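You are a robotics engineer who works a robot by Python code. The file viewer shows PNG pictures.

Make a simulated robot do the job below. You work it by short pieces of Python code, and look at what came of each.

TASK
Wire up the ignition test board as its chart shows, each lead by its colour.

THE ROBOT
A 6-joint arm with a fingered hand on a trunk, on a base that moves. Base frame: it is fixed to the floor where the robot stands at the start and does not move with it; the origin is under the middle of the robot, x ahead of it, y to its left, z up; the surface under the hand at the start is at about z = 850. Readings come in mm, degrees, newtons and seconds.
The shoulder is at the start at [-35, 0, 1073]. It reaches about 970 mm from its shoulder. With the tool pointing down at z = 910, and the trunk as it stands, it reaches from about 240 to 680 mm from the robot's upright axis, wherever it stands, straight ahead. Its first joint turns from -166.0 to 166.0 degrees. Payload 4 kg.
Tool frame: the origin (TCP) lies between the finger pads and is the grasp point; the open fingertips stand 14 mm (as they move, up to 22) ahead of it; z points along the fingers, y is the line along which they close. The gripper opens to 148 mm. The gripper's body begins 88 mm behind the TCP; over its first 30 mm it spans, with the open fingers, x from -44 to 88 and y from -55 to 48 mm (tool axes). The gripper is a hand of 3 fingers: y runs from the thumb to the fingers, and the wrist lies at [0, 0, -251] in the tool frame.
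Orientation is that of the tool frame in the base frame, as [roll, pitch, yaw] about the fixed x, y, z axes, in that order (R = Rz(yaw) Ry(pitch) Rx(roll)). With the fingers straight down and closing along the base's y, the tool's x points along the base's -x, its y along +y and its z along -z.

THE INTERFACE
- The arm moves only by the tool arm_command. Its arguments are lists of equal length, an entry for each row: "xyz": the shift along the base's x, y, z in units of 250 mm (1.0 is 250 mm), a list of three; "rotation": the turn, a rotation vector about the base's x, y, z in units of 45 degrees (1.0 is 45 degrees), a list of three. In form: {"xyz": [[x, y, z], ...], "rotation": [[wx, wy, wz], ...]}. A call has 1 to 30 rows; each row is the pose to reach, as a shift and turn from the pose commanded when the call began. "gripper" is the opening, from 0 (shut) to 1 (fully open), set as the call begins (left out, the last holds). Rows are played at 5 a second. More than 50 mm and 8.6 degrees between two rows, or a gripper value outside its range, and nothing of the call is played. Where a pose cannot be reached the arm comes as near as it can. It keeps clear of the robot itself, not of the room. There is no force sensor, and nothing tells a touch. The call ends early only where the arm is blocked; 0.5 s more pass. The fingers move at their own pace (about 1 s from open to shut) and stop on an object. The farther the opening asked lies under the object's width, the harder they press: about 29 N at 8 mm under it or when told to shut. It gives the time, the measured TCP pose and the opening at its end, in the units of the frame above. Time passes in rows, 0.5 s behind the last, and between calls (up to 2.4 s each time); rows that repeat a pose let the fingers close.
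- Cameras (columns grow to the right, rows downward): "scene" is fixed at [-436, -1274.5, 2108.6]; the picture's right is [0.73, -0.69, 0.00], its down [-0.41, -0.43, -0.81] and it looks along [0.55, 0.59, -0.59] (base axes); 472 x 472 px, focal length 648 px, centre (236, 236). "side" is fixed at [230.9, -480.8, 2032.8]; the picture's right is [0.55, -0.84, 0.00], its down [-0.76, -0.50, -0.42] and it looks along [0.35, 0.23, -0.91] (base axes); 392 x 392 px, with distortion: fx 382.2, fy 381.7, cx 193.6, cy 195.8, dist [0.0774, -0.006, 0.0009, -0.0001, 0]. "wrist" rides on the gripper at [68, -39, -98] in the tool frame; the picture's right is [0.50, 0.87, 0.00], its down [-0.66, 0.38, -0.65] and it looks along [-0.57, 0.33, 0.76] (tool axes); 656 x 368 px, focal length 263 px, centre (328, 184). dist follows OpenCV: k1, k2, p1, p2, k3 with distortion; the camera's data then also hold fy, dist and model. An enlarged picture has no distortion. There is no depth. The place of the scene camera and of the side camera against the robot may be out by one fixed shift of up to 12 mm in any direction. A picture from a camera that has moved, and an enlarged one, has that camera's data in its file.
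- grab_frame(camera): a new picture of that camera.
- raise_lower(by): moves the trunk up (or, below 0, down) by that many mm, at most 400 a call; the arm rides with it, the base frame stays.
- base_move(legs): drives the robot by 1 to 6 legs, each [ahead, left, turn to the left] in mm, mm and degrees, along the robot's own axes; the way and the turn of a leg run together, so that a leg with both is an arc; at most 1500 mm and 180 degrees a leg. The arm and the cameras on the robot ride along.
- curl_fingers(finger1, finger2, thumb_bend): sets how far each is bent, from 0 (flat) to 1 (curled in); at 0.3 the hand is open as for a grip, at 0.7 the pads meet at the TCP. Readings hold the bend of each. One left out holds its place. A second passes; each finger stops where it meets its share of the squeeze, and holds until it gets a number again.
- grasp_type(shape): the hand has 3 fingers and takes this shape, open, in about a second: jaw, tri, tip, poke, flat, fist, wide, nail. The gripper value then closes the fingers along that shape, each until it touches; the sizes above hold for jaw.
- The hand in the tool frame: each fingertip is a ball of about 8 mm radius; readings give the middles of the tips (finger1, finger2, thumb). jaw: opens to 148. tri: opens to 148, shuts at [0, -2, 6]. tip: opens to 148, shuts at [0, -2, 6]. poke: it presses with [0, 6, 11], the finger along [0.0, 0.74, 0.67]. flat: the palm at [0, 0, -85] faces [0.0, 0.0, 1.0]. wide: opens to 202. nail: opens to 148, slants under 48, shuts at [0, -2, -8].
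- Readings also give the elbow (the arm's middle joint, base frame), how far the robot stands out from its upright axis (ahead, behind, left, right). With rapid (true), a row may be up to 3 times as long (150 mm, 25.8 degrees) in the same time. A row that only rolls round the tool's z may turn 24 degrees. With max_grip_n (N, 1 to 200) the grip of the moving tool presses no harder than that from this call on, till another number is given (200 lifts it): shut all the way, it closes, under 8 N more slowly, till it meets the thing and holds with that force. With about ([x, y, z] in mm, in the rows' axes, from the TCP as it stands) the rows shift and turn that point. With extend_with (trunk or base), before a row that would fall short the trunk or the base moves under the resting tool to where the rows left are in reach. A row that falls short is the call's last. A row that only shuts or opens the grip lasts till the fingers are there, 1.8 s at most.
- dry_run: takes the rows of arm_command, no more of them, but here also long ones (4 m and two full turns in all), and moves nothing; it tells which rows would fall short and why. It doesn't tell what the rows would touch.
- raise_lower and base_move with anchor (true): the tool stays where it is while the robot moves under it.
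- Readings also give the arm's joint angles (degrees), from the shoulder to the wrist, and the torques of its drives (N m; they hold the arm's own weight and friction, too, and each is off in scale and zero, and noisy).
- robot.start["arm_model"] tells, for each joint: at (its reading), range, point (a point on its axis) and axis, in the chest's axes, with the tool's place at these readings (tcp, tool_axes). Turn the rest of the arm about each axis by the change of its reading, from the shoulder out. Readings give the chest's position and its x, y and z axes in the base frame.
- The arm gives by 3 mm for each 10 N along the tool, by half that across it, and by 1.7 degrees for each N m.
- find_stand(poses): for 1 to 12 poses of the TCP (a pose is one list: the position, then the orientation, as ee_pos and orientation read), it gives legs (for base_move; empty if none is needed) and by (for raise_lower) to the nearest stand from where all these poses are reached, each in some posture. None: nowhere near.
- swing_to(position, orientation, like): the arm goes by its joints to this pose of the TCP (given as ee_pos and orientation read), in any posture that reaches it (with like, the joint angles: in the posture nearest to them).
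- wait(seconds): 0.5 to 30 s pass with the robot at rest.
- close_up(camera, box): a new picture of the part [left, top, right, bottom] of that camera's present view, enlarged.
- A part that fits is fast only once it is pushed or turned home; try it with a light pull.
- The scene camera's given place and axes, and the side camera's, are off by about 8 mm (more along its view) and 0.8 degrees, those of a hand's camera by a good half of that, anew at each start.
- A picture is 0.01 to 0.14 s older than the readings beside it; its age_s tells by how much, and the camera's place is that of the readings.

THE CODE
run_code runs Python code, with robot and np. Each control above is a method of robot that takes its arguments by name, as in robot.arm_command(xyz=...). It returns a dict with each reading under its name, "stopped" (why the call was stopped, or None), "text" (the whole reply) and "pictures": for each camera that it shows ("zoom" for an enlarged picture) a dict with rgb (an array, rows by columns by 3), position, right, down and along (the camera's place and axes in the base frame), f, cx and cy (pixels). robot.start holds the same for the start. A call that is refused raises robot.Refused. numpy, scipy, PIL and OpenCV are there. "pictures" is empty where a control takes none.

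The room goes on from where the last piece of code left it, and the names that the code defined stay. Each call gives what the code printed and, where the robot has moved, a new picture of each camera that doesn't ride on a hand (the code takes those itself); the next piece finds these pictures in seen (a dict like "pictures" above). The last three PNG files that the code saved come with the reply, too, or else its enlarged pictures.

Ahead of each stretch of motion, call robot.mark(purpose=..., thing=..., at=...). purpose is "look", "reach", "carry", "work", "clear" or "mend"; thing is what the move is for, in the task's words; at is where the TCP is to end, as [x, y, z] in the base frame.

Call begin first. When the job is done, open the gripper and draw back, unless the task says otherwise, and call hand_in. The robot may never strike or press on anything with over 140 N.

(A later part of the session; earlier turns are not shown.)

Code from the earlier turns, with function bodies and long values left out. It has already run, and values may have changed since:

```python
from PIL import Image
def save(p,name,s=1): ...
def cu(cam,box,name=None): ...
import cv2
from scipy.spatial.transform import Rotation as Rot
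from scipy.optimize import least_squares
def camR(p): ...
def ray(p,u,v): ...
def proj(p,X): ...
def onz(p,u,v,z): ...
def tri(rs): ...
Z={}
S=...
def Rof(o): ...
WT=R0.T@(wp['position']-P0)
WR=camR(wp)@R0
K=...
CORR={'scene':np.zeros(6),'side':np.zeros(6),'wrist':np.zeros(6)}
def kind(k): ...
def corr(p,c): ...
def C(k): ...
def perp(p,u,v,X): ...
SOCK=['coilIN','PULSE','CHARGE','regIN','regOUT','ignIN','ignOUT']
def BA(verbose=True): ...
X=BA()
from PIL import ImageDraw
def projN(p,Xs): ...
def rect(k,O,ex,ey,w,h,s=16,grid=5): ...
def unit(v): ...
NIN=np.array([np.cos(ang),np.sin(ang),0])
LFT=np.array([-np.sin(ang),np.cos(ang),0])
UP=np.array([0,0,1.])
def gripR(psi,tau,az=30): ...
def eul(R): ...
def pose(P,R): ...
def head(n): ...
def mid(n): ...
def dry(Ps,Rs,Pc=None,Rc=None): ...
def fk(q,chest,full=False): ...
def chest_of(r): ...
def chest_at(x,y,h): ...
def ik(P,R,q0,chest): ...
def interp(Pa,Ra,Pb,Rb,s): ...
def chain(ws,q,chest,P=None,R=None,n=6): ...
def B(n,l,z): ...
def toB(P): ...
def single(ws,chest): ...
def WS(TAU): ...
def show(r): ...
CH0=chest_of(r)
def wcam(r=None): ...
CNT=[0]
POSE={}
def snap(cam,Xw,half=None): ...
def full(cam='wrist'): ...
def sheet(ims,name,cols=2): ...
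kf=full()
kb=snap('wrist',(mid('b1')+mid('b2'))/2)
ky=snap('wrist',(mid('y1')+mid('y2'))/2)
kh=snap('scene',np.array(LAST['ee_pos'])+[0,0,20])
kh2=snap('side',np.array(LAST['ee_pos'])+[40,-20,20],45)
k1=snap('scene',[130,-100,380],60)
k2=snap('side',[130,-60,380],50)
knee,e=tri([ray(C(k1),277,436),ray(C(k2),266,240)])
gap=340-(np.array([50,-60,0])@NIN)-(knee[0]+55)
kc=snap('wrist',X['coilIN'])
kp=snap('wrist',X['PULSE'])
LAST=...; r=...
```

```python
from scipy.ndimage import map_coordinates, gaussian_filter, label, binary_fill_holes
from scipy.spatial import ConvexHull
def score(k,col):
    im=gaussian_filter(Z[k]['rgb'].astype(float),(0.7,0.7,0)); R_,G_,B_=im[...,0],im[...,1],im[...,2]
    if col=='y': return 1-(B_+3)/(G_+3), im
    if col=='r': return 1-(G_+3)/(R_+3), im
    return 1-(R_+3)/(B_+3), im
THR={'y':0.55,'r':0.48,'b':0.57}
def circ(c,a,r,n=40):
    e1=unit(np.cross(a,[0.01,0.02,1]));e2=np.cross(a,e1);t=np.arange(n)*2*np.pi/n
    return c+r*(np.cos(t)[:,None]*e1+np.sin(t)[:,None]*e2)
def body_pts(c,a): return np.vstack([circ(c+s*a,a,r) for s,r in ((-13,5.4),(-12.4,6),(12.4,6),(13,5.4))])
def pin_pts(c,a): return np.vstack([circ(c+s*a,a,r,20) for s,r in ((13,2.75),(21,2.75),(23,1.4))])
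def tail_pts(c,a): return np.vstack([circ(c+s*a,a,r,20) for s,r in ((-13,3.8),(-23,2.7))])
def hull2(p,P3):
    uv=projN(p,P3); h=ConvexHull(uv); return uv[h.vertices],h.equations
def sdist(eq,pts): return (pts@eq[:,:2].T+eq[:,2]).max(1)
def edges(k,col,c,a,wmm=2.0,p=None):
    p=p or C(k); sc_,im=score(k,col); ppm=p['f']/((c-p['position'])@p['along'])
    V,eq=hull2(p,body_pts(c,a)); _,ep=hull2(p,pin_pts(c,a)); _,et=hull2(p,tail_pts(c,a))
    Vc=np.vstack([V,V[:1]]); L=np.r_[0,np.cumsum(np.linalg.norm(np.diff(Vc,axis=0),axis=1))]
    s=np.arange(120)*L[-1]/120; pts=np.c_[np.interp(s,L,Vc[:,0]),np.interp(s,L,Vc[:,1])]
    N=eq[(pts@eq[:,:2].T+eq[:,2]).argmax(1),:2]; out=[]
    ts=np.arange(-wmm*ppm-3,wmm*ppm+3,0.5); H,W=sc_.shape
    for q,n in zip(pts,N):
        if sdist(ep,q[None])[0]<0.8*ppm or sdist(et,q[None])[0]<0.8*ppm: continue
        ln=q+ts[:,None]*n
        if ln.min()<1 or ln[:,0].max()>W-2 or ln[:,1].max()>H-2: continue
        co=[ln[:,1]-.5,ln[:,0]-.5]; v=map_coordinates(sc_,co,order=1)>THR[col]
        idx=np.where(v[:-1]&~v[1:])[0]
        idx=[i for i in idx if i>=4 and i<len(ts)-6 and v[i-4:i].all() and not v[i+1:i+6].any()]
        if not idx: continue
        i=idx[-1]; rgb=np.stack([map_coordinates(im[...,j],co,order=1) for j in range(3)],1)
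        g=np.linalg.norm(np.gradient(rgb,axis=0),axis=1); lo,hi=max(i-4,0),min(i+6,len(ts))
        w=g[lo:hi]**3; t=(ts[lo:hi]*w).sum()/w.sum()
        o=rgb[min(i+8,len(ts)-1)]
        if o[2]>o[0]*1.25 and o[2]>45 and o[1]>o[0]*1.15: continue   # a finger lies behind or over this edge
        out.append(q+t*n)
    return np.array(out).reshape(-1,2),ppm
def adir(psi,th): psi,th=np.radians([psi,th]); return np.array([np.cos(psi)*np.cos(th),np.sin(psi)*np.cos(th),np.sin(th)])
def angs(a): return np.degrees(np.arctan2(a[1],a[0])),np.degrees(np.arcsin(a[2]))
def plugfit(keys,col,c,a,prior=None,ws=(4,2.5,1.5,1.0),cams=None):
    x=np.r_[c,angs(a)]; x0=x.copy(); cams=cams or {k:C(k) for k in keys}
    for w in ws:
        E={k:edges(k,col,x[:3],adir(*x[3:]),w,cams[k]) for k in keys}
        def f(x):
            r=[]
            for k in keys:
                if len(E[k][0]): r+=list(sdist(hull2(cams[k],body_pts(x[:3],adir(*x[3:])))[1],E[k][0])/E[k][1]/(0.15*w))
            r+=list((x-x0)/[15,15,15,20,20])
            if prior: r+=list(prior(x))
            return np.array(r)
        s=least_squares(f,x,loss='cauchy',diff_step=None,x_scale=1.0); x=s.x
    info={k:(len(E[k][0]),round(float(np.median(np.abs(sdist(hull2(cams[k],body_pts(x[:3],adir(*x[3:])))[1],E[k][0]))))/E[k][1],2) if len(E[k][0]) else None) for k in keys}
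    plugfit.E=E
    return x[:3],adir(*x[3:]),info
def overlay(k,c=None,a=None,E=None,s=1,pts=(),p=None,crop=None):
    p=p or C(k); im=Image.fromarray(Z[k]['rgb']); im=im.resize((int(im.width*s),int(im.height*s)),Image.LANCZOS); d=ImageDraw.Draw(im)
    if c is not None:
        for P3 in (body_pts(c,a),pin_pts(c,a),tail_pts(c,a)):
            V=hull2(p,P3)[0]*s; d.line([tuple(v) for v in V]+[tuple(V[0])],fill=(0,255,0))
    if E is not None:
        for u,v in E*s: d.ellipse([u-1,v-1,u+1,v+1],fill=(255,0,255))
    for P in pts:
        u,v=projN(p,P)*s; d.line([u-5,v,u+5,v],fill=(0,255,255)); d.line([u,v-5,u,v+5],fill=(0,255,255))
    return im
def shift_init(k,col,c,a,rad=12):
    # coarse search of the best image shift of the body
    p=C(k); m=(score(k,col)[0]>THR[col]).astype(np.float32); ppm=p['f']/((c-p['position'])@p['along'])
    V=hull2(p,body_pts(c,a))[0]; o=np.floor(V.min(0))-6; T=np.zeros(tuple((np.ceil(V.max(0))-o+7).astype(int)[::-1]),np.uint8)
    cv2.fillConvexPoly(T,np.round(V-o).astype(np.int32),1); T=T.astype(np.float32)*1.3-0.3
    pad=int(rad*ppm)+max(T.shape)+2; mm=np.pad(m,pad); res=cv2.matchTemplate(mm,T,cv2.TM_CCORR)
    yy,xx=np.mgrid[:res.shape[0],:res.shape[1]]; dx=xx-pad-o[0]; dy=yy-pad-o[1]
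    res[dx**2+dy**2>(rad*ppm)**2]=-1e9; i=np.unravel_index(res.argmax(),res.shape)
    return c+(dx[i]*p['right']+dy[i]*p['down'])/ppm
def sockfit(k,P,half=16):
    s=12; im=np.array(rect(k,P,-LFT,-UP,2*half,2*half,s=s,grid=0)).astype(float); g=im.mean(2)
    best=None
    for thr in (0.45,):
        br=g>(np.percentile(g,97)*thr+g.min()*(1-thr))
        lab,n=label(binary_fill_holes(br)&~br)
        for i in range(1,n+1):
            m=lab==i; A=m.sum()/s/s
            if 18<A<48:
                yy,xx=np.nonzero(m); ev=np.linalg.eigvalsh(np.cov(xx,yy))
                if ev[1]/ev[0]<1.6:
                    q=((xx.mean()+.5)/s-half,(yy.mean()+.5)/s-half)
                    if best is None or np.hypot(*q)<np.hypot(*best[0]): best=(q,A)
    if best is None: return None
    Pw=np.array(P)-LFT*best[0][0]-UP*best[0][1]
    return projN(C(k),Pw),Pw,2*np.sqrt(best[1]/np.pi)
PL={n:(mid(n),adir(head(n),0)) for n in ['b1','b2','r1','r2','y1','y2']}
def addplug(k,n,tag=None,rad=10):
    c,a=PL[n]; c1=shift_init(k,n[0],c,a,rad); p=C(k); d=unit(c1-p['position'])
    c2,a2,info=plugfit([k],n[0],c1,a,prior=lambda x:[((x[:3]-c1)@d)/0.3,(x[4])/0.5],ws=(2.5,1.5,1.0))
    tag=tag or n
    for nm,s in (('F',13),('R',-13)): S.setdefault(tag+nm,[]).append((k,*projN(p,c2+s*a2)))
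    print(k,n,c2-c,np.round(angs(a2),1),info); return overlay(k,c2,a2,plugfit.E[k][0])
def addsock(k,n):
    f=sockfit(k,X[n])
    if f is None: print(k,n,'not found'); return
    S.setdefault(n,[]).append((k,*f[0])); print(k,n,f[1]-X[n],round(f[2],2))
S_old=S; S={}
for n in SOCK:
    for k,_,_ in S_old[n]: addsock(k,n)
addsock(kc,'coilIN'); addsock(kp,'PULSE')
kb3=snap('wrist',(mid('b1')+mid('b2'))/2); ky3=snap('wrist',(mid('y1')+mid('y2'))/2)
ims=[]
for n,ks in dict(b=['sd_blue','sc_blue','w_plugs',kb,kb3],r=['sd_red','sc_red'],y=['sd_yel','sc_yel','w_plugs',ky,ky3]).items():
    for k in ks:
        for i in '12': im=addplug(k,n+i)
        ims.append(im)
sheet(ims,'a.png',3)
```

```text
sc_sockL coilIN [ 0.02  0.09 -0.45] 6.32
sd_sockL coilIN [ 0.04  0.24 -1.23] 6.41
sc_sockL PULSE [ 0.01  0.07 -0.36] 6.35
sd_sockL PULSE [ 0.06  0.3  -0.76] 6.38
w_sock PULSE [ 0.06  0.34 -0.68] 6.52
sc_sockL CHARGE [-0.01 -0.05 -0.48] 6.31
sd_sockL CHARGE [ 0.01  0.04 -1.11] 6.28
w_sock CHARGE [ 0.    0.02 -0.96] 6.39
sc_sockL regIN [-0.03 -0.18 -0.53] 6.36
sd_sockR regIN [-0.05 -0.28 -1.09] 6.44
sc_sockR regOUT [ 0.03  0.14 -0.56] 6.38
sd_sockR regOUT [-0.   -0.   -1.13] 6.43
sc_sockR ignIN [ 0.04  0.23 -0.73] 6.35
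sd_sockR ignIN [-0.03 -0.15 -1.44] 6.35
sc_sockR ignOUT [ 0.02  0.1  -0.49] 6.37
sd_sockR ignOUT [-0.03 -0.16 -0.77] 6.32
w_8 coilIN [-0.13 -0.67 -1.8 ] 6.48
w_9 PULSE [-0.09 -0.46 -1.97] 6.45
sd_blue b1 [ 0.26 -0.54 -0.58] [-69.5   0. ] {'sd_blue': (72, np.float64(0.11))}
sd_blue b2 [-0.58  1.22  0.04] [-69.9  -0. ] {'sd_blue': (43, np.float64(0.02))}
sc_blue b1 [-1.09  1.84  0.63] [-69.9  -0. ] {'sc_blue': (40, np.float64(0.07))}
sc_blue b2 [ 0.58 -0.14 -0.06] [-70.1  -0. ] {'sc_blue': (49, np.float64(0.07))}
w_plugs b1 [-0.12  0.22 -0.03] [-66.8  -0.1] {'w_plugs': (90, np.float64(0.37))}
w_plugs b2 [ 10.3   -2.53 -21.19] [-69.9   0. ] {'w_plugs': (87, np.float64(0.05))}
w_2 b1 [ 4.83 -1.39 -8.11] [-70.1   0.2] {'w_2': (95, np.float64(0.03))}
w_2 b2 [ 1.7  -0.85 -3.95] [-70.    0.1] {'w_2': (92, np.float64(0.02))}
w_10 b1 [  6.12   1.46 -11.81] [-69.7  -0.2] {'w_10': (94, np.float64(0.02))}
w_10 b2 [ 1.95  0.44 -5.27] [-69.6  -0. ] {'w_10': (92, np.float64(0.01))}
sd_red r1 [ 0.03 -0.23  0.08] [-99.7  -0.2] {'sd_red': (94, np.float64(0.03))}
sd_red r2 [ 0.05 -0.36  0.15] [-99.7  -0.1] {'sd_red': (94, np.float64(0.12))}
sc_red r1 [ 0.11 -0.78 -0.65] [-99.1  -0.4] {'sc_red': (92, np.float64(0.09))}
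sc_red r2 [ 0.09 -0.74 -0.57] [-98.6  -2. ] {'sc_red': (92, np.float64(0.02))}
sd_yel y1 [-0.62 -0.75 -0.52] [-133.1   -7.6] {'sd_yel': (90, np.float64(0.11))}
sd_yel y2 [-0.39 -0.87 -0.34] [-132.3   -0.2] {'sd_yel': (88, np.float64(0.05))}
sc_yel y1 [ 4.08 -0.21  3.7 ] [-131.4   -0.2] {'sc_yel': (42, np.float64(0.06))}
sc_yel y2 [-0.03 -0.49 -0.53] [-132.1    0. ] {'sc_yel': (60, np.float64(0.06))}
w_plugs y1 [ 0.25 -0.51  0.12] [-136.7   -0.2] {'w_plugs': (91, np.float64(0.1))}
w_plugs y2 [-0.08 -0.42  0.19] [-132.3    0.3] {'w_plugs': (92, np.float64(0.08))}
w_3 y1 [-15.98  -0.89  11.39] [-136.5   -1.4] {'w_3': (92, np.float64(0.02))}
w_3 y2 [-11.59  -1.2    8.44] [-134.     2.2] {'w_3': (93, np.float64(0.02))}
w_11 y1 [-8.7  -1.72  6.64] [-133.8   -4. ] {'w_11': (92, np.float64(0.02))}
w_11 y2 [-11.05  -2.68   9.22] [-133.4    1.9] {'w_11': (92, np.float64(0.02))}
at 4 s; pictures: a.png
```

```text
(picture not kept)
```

```python
def thr(k,col):
    if kind(k)=='wrist': return {'y':0.55,'r':0.48,'b':0.56}[col]
    return {'y':0.47,'r':0.45,'b':0.3}[col]
import inspect
def edges(k,col,c,a,wmm=2.0,p=None):
    p=p or C(k); sc_,im=score(k,col); ppm=p['f']/((c-p['position'])@p['along'])
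    V,eq=hull2(p,body_pts(c,a)); _,ep=hull2(p,pin_pts(c,a)); _,et=hull2(p,tail_pts(c,a))
    Vc=np.vstack([V,V[:1]]); L=np.r_[0,np.cumsum(np.linalg.norm(np.diff(Vc,axis=0),axis=1))]
    s=np.arange(120)*L[-1]/120; pts=np.c_[np.interp(s,L,Vc[:,0]),np.interp(s,L,Vc[:,1])]
    N=eq[(pts@eq[:,:2].T+eq[:,2]).argmax(1),:2]; out=[]
    ts=np.arange(-wmm*ppm-4,wmm*ppm+5,0.5); H,W=sc_.shape
    for q,n in zip(pts,N):
        if sdist(ep,q[None])[0]<0.8*ppm or sdist(et,q[None])[0]<0.8*ppm: continue
        ln=q+ts[:,None]*n
        if ln.min()<1 or ln[:,0].max()>W-2 or ln[:,1].max()>H-2: continue
        co=[ln[:,1]-.5,ln[:,0]-.5]; v=map_coordinates(sc_,co,order=1)>thr(k,col)
        idx=np.where(v[:-1]&~v[1:])[0]
        idx=[i for i in idx if i>=4 and i<len(ts)-6 and v[i-4:i].all() and not v[i+1:i+6].any()]
        if not idx: continue
        i=idx[-1]; rgb=np.stack([map_coordinates(im[...,j],co,order=1) for j in range(3)],1)
        g=np.linalg.norm(np.gradient(rgb,axis=0),axis=1); lo,hi=max(i-4,0),min(i+6,len(ts))
        w=g[lo:hi]**3; t=(ts[lo:hi]*w).sum()/w.sum()
        o=rgb[min(i+9,len(ts)-1)]
        if o[2]>o[0]*1.3 and o[2]>45 and o[1]>o[0]*1.15: continue
        out.append(q+t*n)
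    return np.array(out).reshape(-1,2),ppm
def rob(r): return np.sign(r)*np.sqrt(np.log1p(r*r))
def plugfit(keys,col,c,a,prior=None,ws=(4,2.5,1.5,1.0),cams=None):
    x=np.r_[c,angs(a)]; x0=x.copy(); cams=cams or {k:C(k) for k in keys}
    for w in ws:
        E={k:edges(k,col,x[:3],adir(*x[3:]),w,cams[k]) for k in keys}
        def f(dx):
            x=x0+dx; r=[]
            for k in keys:
                if len(E[k][0]): r+=list(0.5*rob(sdist(hull2(cams[k],body_pts(x[:3],adir(*x[3:])))[1],E[k][0])/E[k][1]/(0.15*w)))
            r+=list(dx/[15,15,15,20,20])
            if prior: r+=list(prior(x))
            return np.array(r)
        def J(dx): return np.stack([(f(dx+h)-f(dx-h))/0.04 for h in np.eye(5)*0.02],1)
        s=least_squares(f,x-x0,jac=J); x=x0+s.x
    info={k:(len(E[k][0]),round(float(np.median(np.abs(sdist(hull2(cams[k],body_pts(x[:3],adir(*x[3:])))[1],E[k][0]))))/float(E[k][1]),2) if len(E[k][0]) else None) for k in keys}
    plugfit.E=E; plugfit.sg=np.sqrt(np.diag(np.linalg.inv(s.jac.T@s.jac)))
    return x[:3],adir(*x[3:]),info
def shift_init(k,col,c,a,rad=12):
    p=C(k); m=(score(k,col)[0]>thr(k,col)).astype(np.float32); ppm=p['f']/((c-p['position'])@p['along'])
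    V=hull2(p,body_pts(c,a))[0]; o=np.floor(V.min(0))-6; T=np.zeros(tuple((np.ceil(V.max(0))-o+7).astype(int)[::-1]),np.uint8)
    cv2.fillConvexPoly(T,np.round(V-o).astype(np.int32),1); T=T.astype(np.float32)*1.3-0.3
    pad=int(rad*ppm)+max(T.shape)+2; mm=np.pad(m,pad); res=cv2.matchTemplate(mm,T,cv2.TM_CCORR)
    yy,xx=np.mgrid[:res.shape[0],:res.shape[1]]; dx=xx-pad-o[0]; dy=yy-pad-o[1]
    res[dx**2+dy**2>(rad*ppm)**2]=-1e9; i=np.unravel_index(res.argmax(),res.shape)
    return c+(dx[i]*p['right']+dy[i]*p['down'])/ppm
def addplug(k,n,rad=10,col=None):
    col=col or n[0]; c,a=PL[n]; c1=shift_init(k,col,c,a,rad); p=C(k); d=unit(c1-p['position'])
    c2,a2,info=plugfit([k],col,c1,a,prior=lambda x:[((x[:3]-c1)@d)/1.0,(x[4])/0.5],ws=(2.5,1.5,1.0))
    S.setdefault(n,[]).append((k,*projN(p,c2))); HEAD.setdefault(n,[]).append(angs(a2)[0])
    print(k,n,c2-c,np.round(angs(a2),1),info); return overlay(k,c2,a2,plugfit.E[k][0])
HEAD={}
for n in list(S):
    if n not in SOCK: del S[n]
for n,ks in dict(b=['sd_blue','sc_blue','w_plugs',kb,kb3],r=['sd_red','sc_red'],y=['sd_yel','sc_yel','w_plugs',ky,ky3]).items():
    for k in ks:
        for i in '12': im=addplug(k,n+i)
for k in Z: POSE.setdefault(k,robot.start)
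def pid(k): return tuple(POSE[k]['ee_pos'])
PC={}
def C0(k): return corr(Z[k],CORR[kind(k)])
def C(k):
    p=C0(k)
    return corr(p,PC[pid(k)]) if kind(k)=='wrist' and pid(k) in PC else p
def ftips(r,zv=4.5):
    P=np.array(r['ee_pos']);R=Rof(r['orientation']); return [P+R@(np.array(t)-[0,0,1.5]) for t in r['fingertips']]
f2_=ftips(POSE[kh])
K+=[(kh,107/2,603/2,f2_[0],1.2),(kh,692/2,702/2,f2_[2],1.2),(kh2,(1350-944)/2,650/2,f2_[2],1.2),(kh2,(1199-944)/2,243/2,f2_[1],1.2)]
def BA(verbose=True):
    names=list(S); pids=sorted({pid(a) for k in names for a,_,_ in S[k] if kind(a)=='wrist'})
    X0=np.array([tri([ray(C(a),u,v) for a,u,v in S[k]])[0] if len(S[k])>1 else onz(C(S[k][0][0]),*S[k][0][1:],ZP) for k in names])
    keys=sorted({a for k in names for a,_,_ in S[k]}|{o[0] for o in K})
    base={a:(np.array(Z[a]['position'],float),camR(Z[a])) for a in keys}
    obs=[(a,i,(u-Z[a]['cx'])/Z[a]['f'],(v-Z[a]['cy'])/Z[a]['f'],(0.15 if kind(a)=='wrist' else 0.35)) for i,k in enumerate(names) for a,u,v in S[k]]
    n0=18+6*len(pids); si=[names.index(k) for k in SOCK]; pi=[i for i,k in enumerate(names) if k in PL]
    def app(o,R,c): return o+R.T@c[:3], Rot.from_rotvec(np.radians(c[3:])).as_matrix()@R
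    def f(x):
        cs={'scene':x[:6],'side':x[6:12],'wrist':x[12:18]}; pc=x[18:n0].reshape(-1,6); Xs=x[n0:].reshape(-1,3); cc={}; r=[]
        for a in keys:
            cc[a]=app(*base[a],cs[kind(a)])
            if kind(a)=='wrist' and pid(a) in pids: cc[a]=app(*cc[a],pc[pids.index(pid(a))])
        for a,i,xn,yn,sg in obs:
            q=cc[a][1]@(Xs[i]-cc[a][0]); r+=[(q[0]-xn*q[2])/sg,(q[1]-yn*q[2])/sg]
        for a,u,v,Xk,sg in K:
            q=cc[a][1]@(Xk-cc[a][0]); r+=[(q[0]-(u-Z[a]['cx'])/Z[a]['f']*q[2])/sg,(q[1]-(v-Z[a]['cy'])/Z[a]['f']*q[2])/sg]
        r=list(rob(np.array(r)/2)*2)
        for n in ('scene','side'): r+=list(cs[n][:3]/[8,8,11])+list(cs[n][3:]/0.55)
        r+=list(cs['wrist'][:3]/3.5)+list(cs['wrist'][3:]/0.35)
        r+=list((pc/[.3,.3,.3,.07,.07,.07]).ravel())
        zs=Xs[si,2]; r+=list((zs-zs.mean())/0.1)
        zs=Xs[pi,2]; r+=list((zs-zs.mean())/0.2)
        return np.array(r)
    x0=np.r_[CORR['scene'],CORR['side'],CORR['wrist'],np.concatenate([PC.get(p,np.zeros(6)) for p in pids]),X0.ravel()]
    s=least_squares(f,x0,method='lm')
    CORR['scene'],CORR['side'],CORR['wrist']=s.x[:6],s.x[6:12],s.x[12:18]
    for p,c in zip(pids,s.x[18:n0].reshape(-1,6)): PC[p]=c
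    Xn=dict(zip(names,s.x[n0:].reshape(-1,3))); sg=np.sqrt(np.diag(np.linalg.inv(s.jac.T@s.jac)))
    X.update(Xn)
    for n in names:
        if n in PL: PL[n]=(Xn[n],adir(np.median(HEAD[n][-2:]),0))
    globals()['ZP']=float(np.mean([Xn[names[i]][2] for i in pi]))
    print('cost',round(s.cost,1),'n',len(s.fun)-len(s.x),'ZP',round(ZP,2),'wrist',CORR['wrist'],'+-',sg[12:18])
    if verbose:
        print(CORR); print(np.array([PC[p] for p in pids]))
        for i,k in enumerate(names): print(k,Xn[k],sg[n0+3*i:n0+3+3*i],np.array([np.linalg.norm(perp(C(a),u,v,Xn[k])) for a,u,v in S[k]]))
ZP=856.3
BA()
```

```text
sd_blue b1 [ 0.11 -0.59 -0.33] [-70.  -0.] {'sd_blue': (94, 0.04)}
sd_blue b2 [ 0.12 -0.6  -0.54] [-69.7  -0. ] {'sd_blue': (94, 0.08)}
sc_blue b1 [ 0.4  -0.57 -0.44] [-69.7  -0.1] {'sc_blue': (93, 0.08)}
sc_blue b2 [ 0.43 -0.6  -0.34] [-69.8  -0.1] {'sc_blue': (93, 0.04)}
w_plugs b1 [ 0.01  0.18 -0.23] [-67.  -0.] {'w_plugs': (94, 0.33)}
w_plugs b2 [ 0.27  0.44 -0.2 ] [-70.4  -0. ] {'w_plugs': (87, 0.18)}
w_2 b1 [-0.12 -0.46 -1.15] [-70.2  -0. ] {'w_2': (95, 0.11)}
w_2 b2 [-0.16 -0.41 -0.92] [-70.  -0.] {'w_2': (92, 0.06)}
w_10 b1 [-0.1   0.2  -1.25] [-70.   0.] {'w_10': (93, 0.11)}
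w_10 b2 [-0.22  0.04 -0.94] [-69.6   0. ] {'w_10': (91, 0.04)}
sd_red r1 [ 0.02 -0.26  0.19] [-99.7  -0. ] {'sd_red': (94, 0.05)}
sd_red r2 [ 0.05 -0.34  0.3 ] [-99.8  -0. ] {'sd_red': (94, 0.14)}
sc_red r1 [ 0.14 -0.78 -0.67] [-99.4  -0.1] {'sc_red': (92, 0.06)}
sc_red r2 [ 0.08 -0.9  -0.57] [-99.4  -0.1] {'sc_red': (92, 0.04)}
sd_yel y1 [-0.36 -0.6  -0.13] [-133.1   -0.1] {'sd_yel': (93, 0.17)}
sd_yel y2 [-0.39 -0.89 -0.36] [-132.2   -0.1] {'sd_yel': (92, 0.09)}
sc_yel y1 [ 0.1  -0.05  0.14] [-132.6   -0.2] {'sc_yel': (88, 0.11)}
sc_yel y2 [-0.07 -0.58 -0.64] [-132.1   -0.1] {'sc_yel': (88, 0.06)}
w_plugs y1 [ 0.38 -0.47  0.03] [-136.8   -0.1] {'w_plugs': (92, 0.1)}
w_plugs y2 [ 0.03 -0.41  0.07] [-132.2    0.1] {'w_plugs': (92, 0.08)}
w_3 y1 [-0.77 -0.95 -0.09] [-136.9   -0.2] {'w_3': (92, 0.18)}
w_3 y2 [-1.09 -1.06 -0.26] [-131.5   -0.2] {'w_3': (93, 0.13)}
w_11 y1 [-1.13 -0.75 -0.34] [-136.    -0.2] {'w_11': (92, 0.11)}
w_11 y2 [-1.09 -0.2   0.09] [-131.8   -0.2] {'w_11': (92, 0.13)}
cost 18.9 n 74 ZP 853.05 wrist [ 5.45 -3.53 -1.58 -0.19 -0.19  0.1 ] +- [1.28 1.58 1.9  0.1  0.14 0.14]
{'scene': array([ 1.22, -0.46, -2.22, -0.24, -0.39,  0.27]), 'side': array([-8.05, -2.32,  7.19,  0.01, -0.06, -0.12]), 'wrist': array([ 5.45, -3.53, -1.58, -0.19, -0.19,  0.1 ])}
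[[-0.14 -0.13  0.09 -0.04 -0.04 -0.01]
 [ 0.2   0.09 -0.09  0.   -0.01  0.01]
 [-0.03  0.01 -0.02  0.03  0.03  0.  ]]
coilIN [ 674.86 -200.77  888.03] [2.01 1.9  2.32] [0.08 0.12 0.01]
PULSE [ 659.51 -283.22  888.02] [2.06 1.93 2.33] [0.09 0.1  0.06 0.06]
CHARGE [ 648.54 -342.17  888.03] [2.11 1.97 2.34] [0.07 0.1  0.02]
regIN [ 635.34 -412.03  888.03] [2.18 2.06 2.33] [0.01 0.01]
regOUT [ 626.23 -461.22  888.03] [2.23 2.13 2.33] [0.02 0.01]
ignIN [ 613.4  -529.1   888.03] [2.32 2.24 2.33] [0.07 0.06]
ignOUT [ 603.8  -580.24  888.03] [2.4  2.34 2.33] [0.12 0.11]
b1 [556.72   7.44 853.07] [1.74 1.83 2.23] [0.08 0.08 0.09 0.03 0.08]
b2 [519.78  -6.14 853.05] [1.64 1.77 2.23] [0.29 0.11 0.17 0.07 0.08]
r1 [ 365.36 -355.96  853.04] [1.77 1.76 2.24] [0.07 0.09]
r2 [ 325.72 -349.17  853.05] [1.73 1.74 2.24] [0.02 0.02]
y1 [802.69  38.47 853.15] [2.47 2.22 2.26] [0.28 0.42 0.01 0.15 0.47]
y2 [772.35  65.16 852.96] [2.38 2.2  2.25] [0.24 0.55 0.02 0.13 0.25]
at 4 s; pictures: none, as the robot has not moved
```

```python
from scipy.interpolate import PchipInterpolator, CubicSpline
from scipy.spatial.transform import RotationSpline
TT=np.array([np.cos(np.radians(30)),np.sin(np.radians(30)),0])
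CMD=[np.array(LAST['ee_pos']),Rof(LAST['orientation'])]
def meas(r=None): r=r or LAST; return np.array(r['ee_pos']),Rof(r['orientation'])
def ang(Ra,Rb): return np.degrees(np.linalg.norm(Rot.from_matrix(Rb@Ra.T).as_rotvec()))
def path(ws,v=42,w=7.5,nmin=2,start=None):
    ws=[start or tuple(CMD)]+list(ws); Ps=np.array([p for p,_ in ws],float); Rs=[r for _,r in ws]
    d=[max(np.linalg.norm(Ps[i+1]-Ps[i])/v,ang(Rs[i],Rs[i+1])/w,1e-3) for i in range(len(ws)-1)]
    if len(ws)>2: d=[max(x,1.5) for x in d]
    t=np.r_[0,np.cumsum(d)]; fp=PchipInterpolator(t,Ps)
    rv=np.array([Rot.from_matrix(r@Rs[0].T).as_rotvec() for r in Rs]); fr=PchipInterpolator(t,rv)
    for N in range(max(nmin,int(t[-1])),200):
        u=np.arange(N+1)/N; a=min(0.5,3/N); vel=np.minimum(1,np.minimum((u[:-1]+.5/N)/a,(1-u[:-1]-.5/N)/a)); s=np.r_[0,np.cumsum(vel)]; s=s/s[-1]*t[-1]
        P=fp(s); R=[Rot.from_rotvec(x).as_matrix()@Rs[0] for x in fr(s)]
        if np.linalg.norm(np.diff(P,axis=0),axis=1).max()<=v*1.12 and max(ang(R[i],R[i+1]) for i in range(N))<=w*1.1: break
    return list(P[1:]),R[1:]
def rows(Ps,Rs):
    return dict(xyz=[[float(v) for v in (p-CMD[0])/250] for p in Ps],rotation=[[float(v) for v in np.degrees(Rot.from_matrix(R@CMD[1].T).as_rotvec())/45] for R in Rs])
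def play(Ps,Rs,**kw):
    global LAST
    for i in range(0,len(Ps),30):
        r=robot.arm_command(**rows(Ps[i:i+30],Rs[i:i+30]),**kw); LAST=r
        CMD[:]=[np.array(Ps[i:i+30][-1]),Rs[i:i+30][-1]]
        if r['stopped']: print('STOPPED',r['text']); CMD[:]=meas(r); break
    P,R=meas(); print('rows',len(Ps),'err',P-CMD[0],np.degrees(Rot.from_matrix(R@CMD[1].T).as_rotvec())); show(r); return r
def go(ws,v=42,w=7.5,nmin=2,check=True,**kw):
    Ps,Rs=path(ws,v,w,nmin)
    if check:
        d=robot.dry_run(**rows(Ps[:30],Rs[:30]))['text']
        if 'would fall short' in d: print(d); return None
    return play(Ps,Rs,**kw)
def mark(purpose,thing,at): robot.mark(purpose=purpose,thing=thing,at=[float(round(v,1)) for v in at])
PINCH=-8.0*TT+np.array([0,0,9.])
def tcp_for(pinch_w,R): return np.array(pinch_w)-R@PINCH
TAU=38
c,a=PL['y2']; Rg=gripR(angs(a)[0]+180,TAU); Pg=tcp_for(c+[0,0,2.5],Rg); Ppre=Pg-50*Rg[:,2]
mark('reach','yellow lead',Pg)
Ps,Rs=path([(Ppre,Rg)]); print(robot.dry_run(**rows(Ps,Rs))['text'])
r=go([(Ppre,Rg)],gripper=0.19)
kf=full(); ka=snap('wrist',PL['y2'][0],70); kb_=snap('wrist',PL['y1'][0],70)
sheet([kf,overlay(ka,*PL['y2']),overlay(kb_,*PL['y1'])],'a.png')
```

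```text
every row is in reach
fingertips at the last pose, as now bent (base frame): [[798.0, 93.0, 953.0], [786.0, -26.0, 877.0], [680.0, 69.0, 877.0]]
rows 15 err [-0.4  -0.54  0.12] [-0.06  0.63 -0.27]
{'stopped': None, 'time': 7.0, 'ee_pos': [752.0, 42.2, 907.0], 'orientation': [159.4, -32.1, 83.9], 'finger_gap': 29.7, 'bend': [0.63, 0.63, 0.62], 'fingertips': [[18.4, 11.0, 5.3], [-19.4, 11.3, 6.0], [0.0, -22.0, 5.6]], 'joint angles': [-9.2, 33.9, 0.0, 61.2, 33.9, 51.5, -5.9], 'joint torques': [-1.01, -23.8, -0.45, -7.8, 0.62, -0.2, -0.01]}
at 7 s; pictures: scene, side, a.png
```

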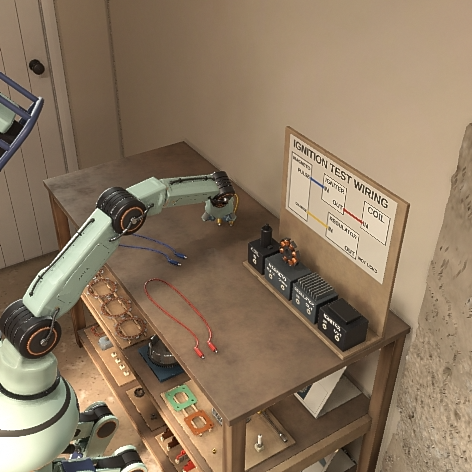

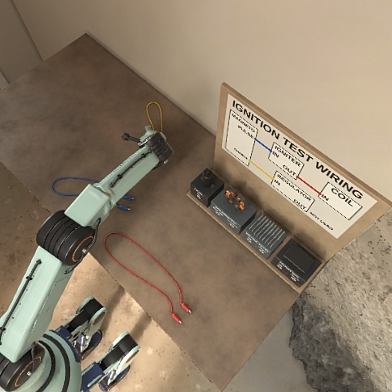

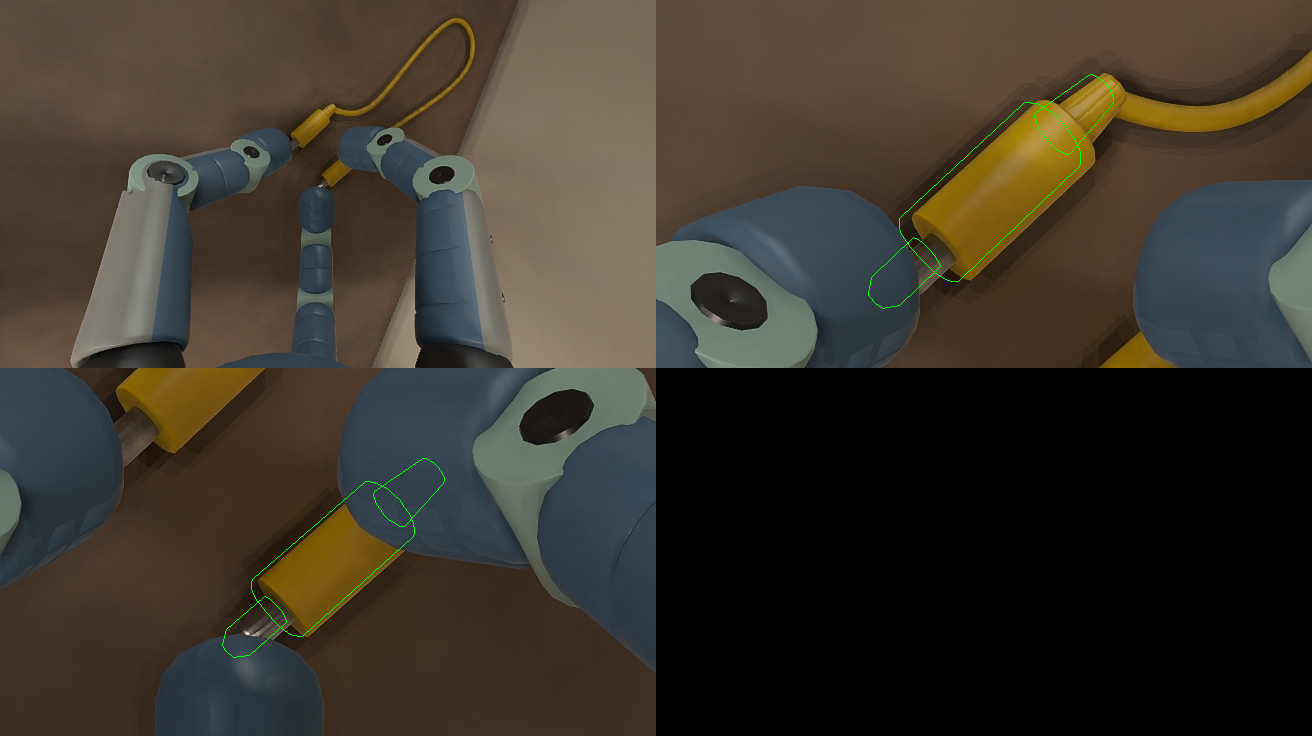

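```python
c2,a2,info=plugfit([ka],'y',shift_init(ka,'y',*PL['y2']),PL['y2'][1]); print('free fit',c2,angs(a2),info,plugfit.sg)
im=addplug(ka,'y2'); im2=addplug(kb_,'y1')
BA()
c2,a2,info=plugfit([ka],'y',*PL['y2']); print('free fit',c2,angs(a2),info,plugfit.sg)
def toolcam(k):
    p=C0(k); P,R=meas(POSE[k]); q=dict(p); q['position']=R.T@(p['position']-P)
    for n in ('right','down','along'): q[n]=R.T@p[n]
    return q
tc=toolcam(kf); print(tc['position'])
def fingerpt(tc,u,v,az,off):
    e=np.array([np.cos(np.radians(az)),np.sin(np.radians(az)),0]); nrm=np.cross([0,0,1],e); o,d=ray(tc,u,v)
    s=np.sign(o@nrm); t=(s*off-o@nrm)/(d@nrm); Pp=o+t*d; return np.array([Pp@e,Pp[2]])
print('f1 PIP',fingerpt(tc,442,175,30,10.5),'DIP',fingerpt(tc,385,139,30,9.5))
print('th PIP',fingerpt(tc,165,173,270,11.5),'DIP',fingerpt(tc,251,152,270,9.5))
kt=snap('wrist',meas()[0]+meas()[1]@[0,0,-5],130)
P,R=meas(); tips=[P+R@t for t in np.array(LAST['fingertips'])]
o=overlay(kt,s=2,pts=tips); d=ImageDraw.Draw(o); p=C(kt)
for t in tips:
    V=projN(p,circ(t,unit(t-p['position']),8))*2; d.line([tuple(v) for v in V]+[tuple(V[0])],fill=(0,255,0))
o.save('b.png'); sheet([im,im2],'a.png')
```

```text
free fit [773.21  66.02 855.48] (np.float64(-133.22716587097736), np.float64(2.7344449658808534)) {'w_13': (76, 0.02)} [0.5  0.11 0.96 1.4  3.26]
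w_13 y2 [1.39 0.79 1.45] [-132.1    0. ] {'w_13': (75, 0.04)}
w_14 y1 [0.86 0.67 0.86] [-136.3   -0. ] {'w_14': (41, 0.03)}
cost 21.2 n 78 ZP 852.99 wrist [ 4.66 -2.81 -2.33 -0.19 -0.24  0.1 ] +- [0.85 1.07 1.59 0.1  0.11 0.13]
{'scene': array([ 0.35,  0.05, -3.6 , -0.26, -0.44,  0.31]), 'side': array([-8.79, -1.32,  6.16, -0.06, -0.13, -0.11]), 'wrist': array([ 4.66, -2.81, -2.33, -0.19, -0.24,  0.1 ])}
[[-0.14 -0.11  0.08 -0.03 -0.03 -0.02]
 [ 0.25  0.07 -0.08  0.   -0.01  0.  ]
 [-0.05  0.02 -0.01  0.03  0.04  0.  ]
 [-0.03 -0.   -0.01 -0.01 -0.01  0.02]]
coilIN [ 675.71 -201.18  888.22] [1.21 0.73 1.87] [0.08 0.14 0.02]
PULSE [ 660.33 -283.69  888.21] [1.23 0.86 1.88] [0.1  0.11 0.07 0.06]
CHARGE [ 649.36 -342.67  888.22] [1.28 0.96 1.89] [0.08 0.1  0.02]
regIN [ 636.12 -412.59  888.22] [1.36 1.11 1.88] [0.01 0.01]
regOUT [ 627.   -461.82  888.22] [1.42 1.21 1.88] [0.03 0.02]
ignIN [ 614.15 -529.74  888.22] [1.51 1.35 1.88] [0.08 0.07]
ignOUT [ 604.53 -580.92  888.22] [1.59 1.47 1.88] [0.14 0.13]
b1 [557.59   7.2  853.02] [0.93 0.55 1.74] [0.06 0.06 0.1  0.05 0.08]
b2 [520.57  -6.42 852.99] [0.87 0.56 1.74] [0.26 0.11 0.18 0.09 0.08]
r1 [ 365.94 -356.45  852.98] [0.92 1.09 1.75] [0.08 0.1 ]
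r2 [ 326.26 -349.66  852.99] [0.89 1.12 1.75] [0.03 0.04]
y1 [803.79  38.34 853.13] [1.48 0.72 1.75] [0.31 0.46 0.11 0.28 0.27 0.15]
y2 [773.76  65.18 852.86] [1.42 0.69 1.75] [0.2  0.58 0.14 0.19 0.27 0.16]
free fit [772.21  65.38 856.02] (np.float64(-133.19873367765086), np.float64(2.6978156967352906)) {'w_13': (76, 0.01)} [0.51 0.11 0.96 1.39 3.23]
[ 73.66 -36.79 -97.8 ]
f1 PIP [ 50.64 -37.75] DIP [38.21 -5.71]
th PIP [ 53.1 -39.7] DIP [ 33.71 -11.89]
at 7 s; pictures: b.png, a.png
```

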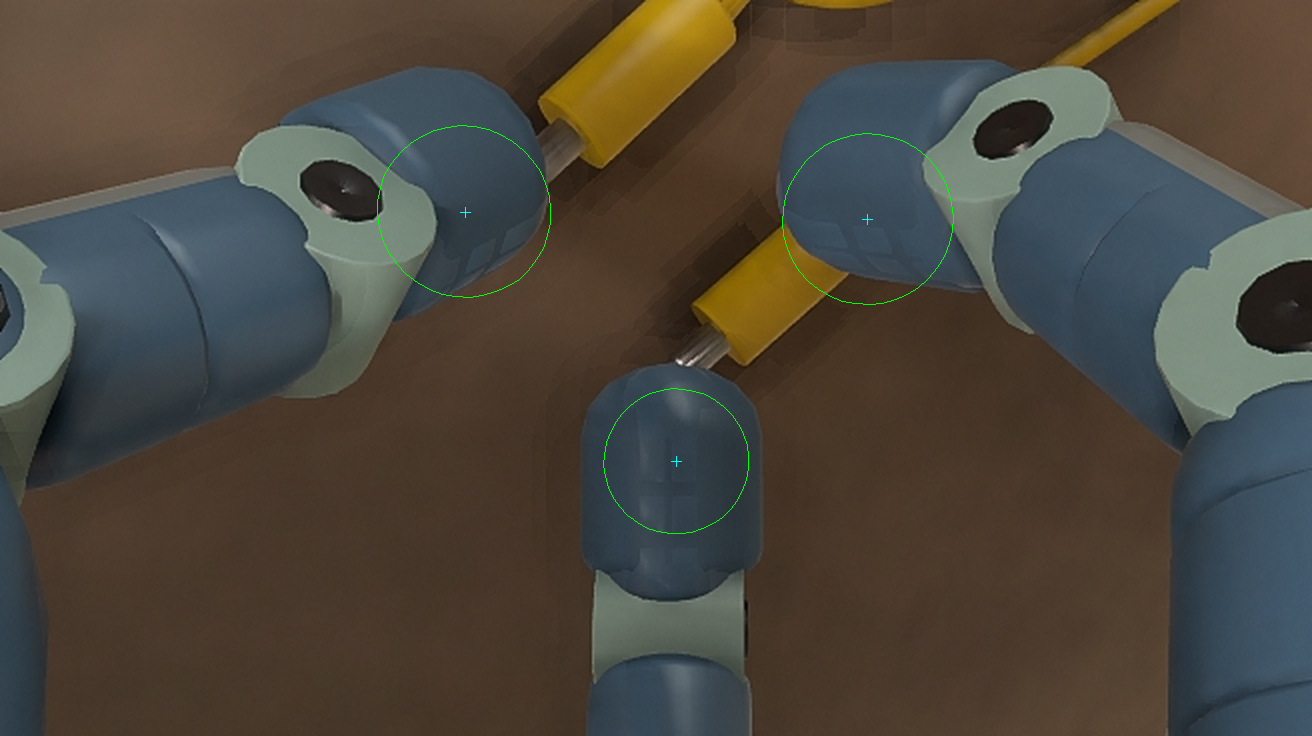

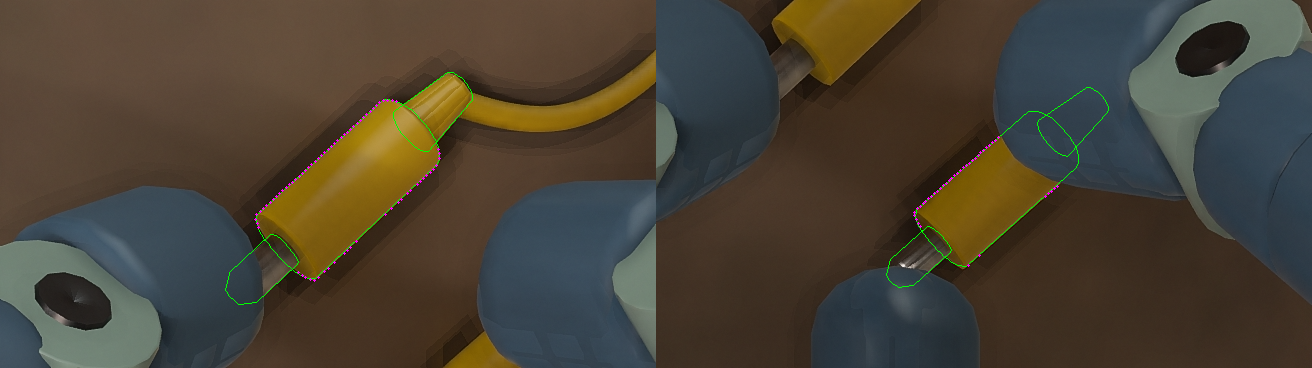

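```python
def ftv(r,i):
    P,R=meas(r); t=np.array(r['fingertips'][i]); t[:2]*=1+2.0/np.linalg.norm(t[:2]); t[2]-=2; return P+R@t
idx=[0,2,2,1,0,2,2,1]
K=[(o[0],o[1],o[2],ftv(POSE[o[0]],i),1.5) for o,i in zip(K[:8],idx)]
K+=[(kt,868/2,193/2,tips[0],0.7),(kt,672.5/2,437/2,tips[1],0.5),(kt,462/2,188/2,tips[2],0.7)]
BA()
print([perp(C(a),u,v,Xk) for a,u,v,Xk,s in K])
c2,a2,info=plugfit([ka],'y',*PL['y2']); print('free fit',c2,angs(a2),info,plugfit.sg)
tc=toolcam(kf); print(tc['position'])
print('f1 PIP',fingerpt(tc,442,175,30,10.5),'DIP',fingerpt(tc,385,139,30,9.5))
print('th PIP',fingerpt(tc,165,173,270,11.5),'DIP',fingerpt(tc,251,152,270,9.5))
for k,az,pp in (('w_thumb',270,[(412,167),(345,405)]),('w_f1',30,[(484,171),(528,411)])):
    print(k,[fingerpt(toolcam(k),u/1.5,v/1.5,az,o) for (u,v),o in zip(pp,(9.5,10.5))])
```

```text
cost 20.9 n 84 ZP 854.25 wrist [ 5.04 -0.42 -3.75 -0.34 -0.11 -0.02] +- [0.54 0.57 1.19 0.08 0.08 0.12]
{'scene': array([-2.04,  1.09, -5.21, -0.3 , -0.53,  0.28]), 'side': array([-5.31, -1.36,  4.49, -0.03, -0.02, -0.26]), 'wrist': array([ 5.04, -0.42, -3.75, -0.34, -0.11, -0.02])}
[[-0.17 -0.06  0.17 -0.02 -0.03 -0.03]
 [ 0.23  0.02 -0.08 -0.   -0.01 -0.02]
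 [-0.12 -0.11 -0.13  0.    0.06  0.03]
 [ 0.1   0.15  0.01  0.01 -0.03  0.02]]
coilIN [ 674.93 -202.73  889.88] [0.83 0.62 1.49] [0.12 0.04 0.03]
PULSE [ 659.37 -285.34  889.89] [0.87 0.77 1.5 ] [0.08 0.08 0.05 0.04]
CHARGE [ 648.24 -344.38  889.91] [0.93 0.89 1.5 ] [0.06 0.12 0.04]
regIN [ 634.89 -414.17  889.9 ] [1.06 1.06 1.5 ] [0.02 0.02]
regOUT [ 625.68 -463.35  889.9 ] [1.14 1.16 1.5 ] [0.02 0.02]
ignIN [ 612.7  -531.21  889.9 ] [1.25 1.31 1.5 ] [0.06 0.05]
ignOUT [ 602.99 -582.34  889.9 ] [1.34 1.42 1.5 ] [0.09 0.08]
b1 [557.51   6.19 854.26] [0.67 0.37 1.4 ] [0.11 0.1  0.15 0.06 0.13]
b2 [520.46  -7.35 854.23] [0.63 0.41 1.4 ] [0.36 0.06 0.18 0.09 0.04]
r1 [ 365.08 -357.45  854.23] [0.82 1.1  1.41] [0.07 0.09]
r2 [ 325.41 -350.6   854.24] [0.81 1.14 1.41] [0.04 0.05]
y1 [803.55  36.6  854.4 ] [1.02 0.41 1.42] [0.38 0.74 0.12 0.22 0.41 0.17]
y2 [773.56  63.53 854.11] [0.98 0.36 1.42] [0.16 0.33 0.08 0.2  0.18 0.14]
[array([ 0.56, -0.49]), array([ 0.76, -0.7 ]), array([ 0.53, -0.51]), array([ 2.06, -0.02]), array([-0.79, -0.42]), array([-0.21, -0.91]), array([-0.73, -0.42]), array([ 0.33, -0.17]), array([ 0.51, -0.42]), array([-0.29, -0.4 ]), array([-0.3 , -0.25])]
free fit [771.7   63.75 857.85] (np.float64(-133.22139968462918), np.float64(2.584285976625029)) {'w_13': (76, 0.02)} [0.5  0.11 0.96 1.4  3.28]
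[  73.07  -36.02 -100.44]
f1 PIP [ 50.33 -41.11] DIP [38.09 -9.31]
th PIP [ 52.5  -42.62] DIP [ 33.29 -14.94]
w_thumb [array([ 75.5 , -17.07]), array([ 63.71, -47.26])]
w_f1 [array([ 75.8 , -18.01]), array([ 64.85, -48.62])]
at 7 s; pictures: none, as the robot has not moved
```

```python
r=robot.curl_fingers(finger1=1.0); LAST=r; show(r)
kf=full(); kt2=snap('wrist',meas()[0]+meas()[1]@[0,0,-10],170)
ks=snap('scene',meas()[0]+[0,0,20]); kd=snap('side',meas()[0]+[0,0,20])
P,R=meas(); tips2=[P+R@t for t in np.array(LAST['fingertips'])]
overlay(kt2,s=2,pts=tips2).save('a.png'); sheet([kf,overlay(ks,pts=tips2),overlay(kd,pts=tips2)],'b.png',3)
```

```text
{'stopped': None, 'time': 8.3, 'ee_pos': [751.8, 42.1, 907.5], 'orientation': [159.1, -32.1, 84.1], 'finger_gap': 25.7, 'bend': [0.92, 0.63, 0.63], 'fingertips': [[-17.7, -10.2, -28.8], [-19.4, 11.3, 6.0], [0.0, -22.0, 5.6]], 'joint angles': [-9.2, 33.8, 0.0, 61.4, 34.0, 51.4, -6.0], 'joint torques': [-0.97, -23.04, -0.37, -7.92, 0.52, -0.13, 0.02]}
at 8 s; pictures: scene, side, a.png, b.png
```

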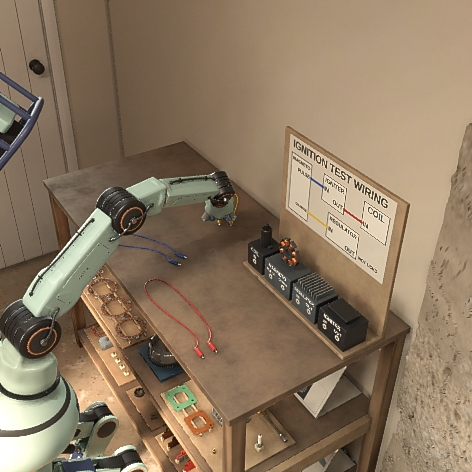

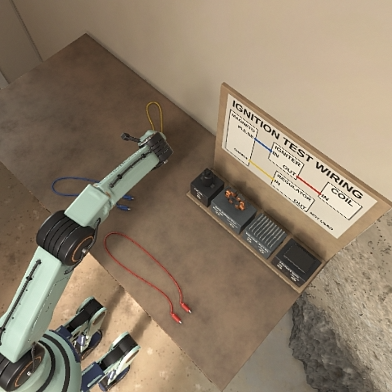

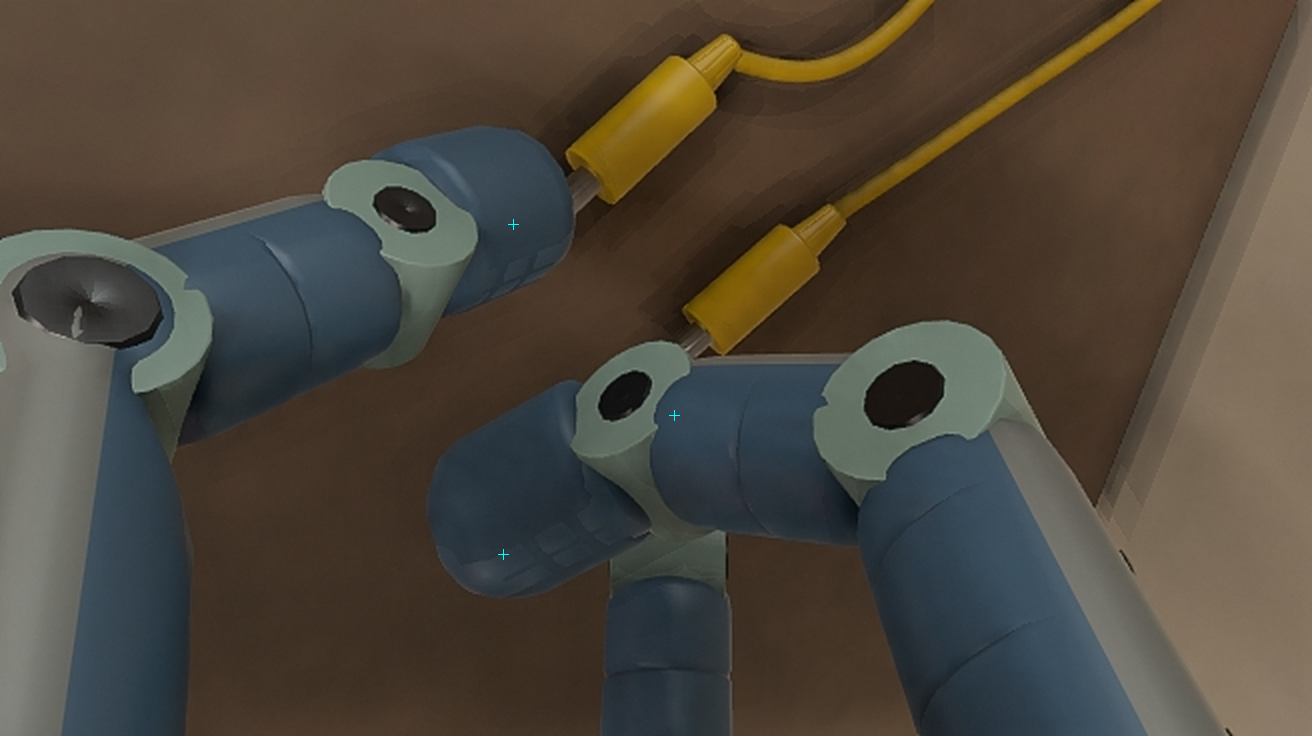

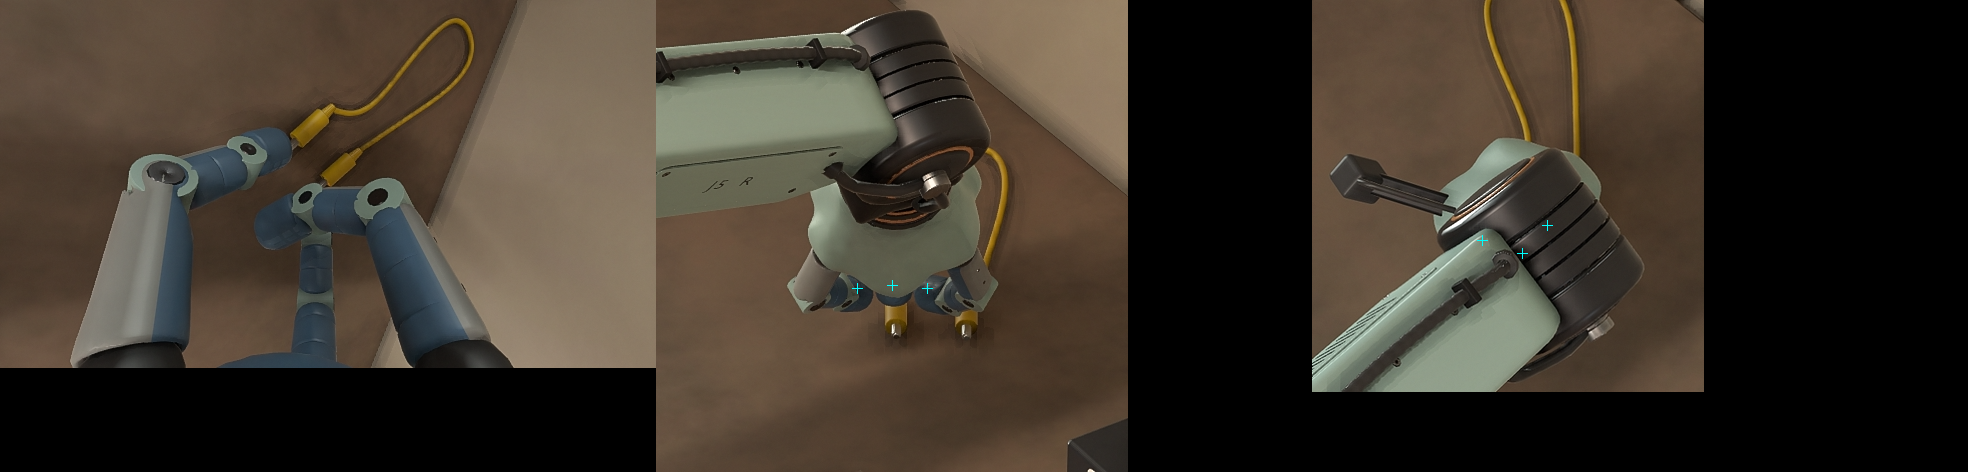

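```python
PINCH=-8.0*TT+np.array([0,0,5.8])
c,a=PL['y2']; c=c.copy(); c[2]=855.5
Rg=gripR(angs(a)[0]+180,TAU); Pg=tcp_for(c+[0,0,2.0],Rg)
P,R=meas(); dP=P-CMD[0]; dR=R@CMD[1].T; print(dP)
r=go([(Pg-dP*[1,1,0],Rg)],v=14,nmin=5)
P,R=meas(); print('tips',[P+R@t for t in np.array(LAST['fingertips'])], 'pinch',P+R@PINCH,c)
kt3=snap('wrist',P+R@[0,0,8],90); overlay(kt3,c,a,s=2,pts=[P+R@t for t in np.array(LAST['fingertips'])]).save('a.png')
ks=snap('scene',P); overlay(ks,c,a,s=2,pts=[P+R@t for t in np.array(LAST['fingertips'])]).save('b.png')
```

```text
[-0.6  -0.64  0.62]
rows 6 err [ 0.11 -0.9   2.3 ] [-0.09  0.3   0.02]
{'stopped': None, 'time': 9.8, 'ee_pos': [776.1, 65.3, 869.3], 'orientation': [159.0, -32.1, 84.1], 'finger_gap': 39.6, 'bend': [1.0, 0.63, 0.36], 'fingertips': [[-17.8, -10.5, -46.0], [-18.3, 10.8, 5.3], [-0.3, -20.8, 5.6]], 'joint angles': [-11.3, 40.4, 0.0, 55.6, 33.1, 49.7, -4.4], 'joint torques': [-1.62, -20.58, -0.45, -6.01, 0.15, -0.17, 0.0]}
tips [array([746.26,  32.29, 893.03]), array([786.48,  49.22, 858.66]), array([759.45,  73.54, 858.4 ])] pinch [774.22  63.25 859.82] [773.56  63.53 855.5 ]
at 10 s; pictures: scene, side, a.png, b.png
```

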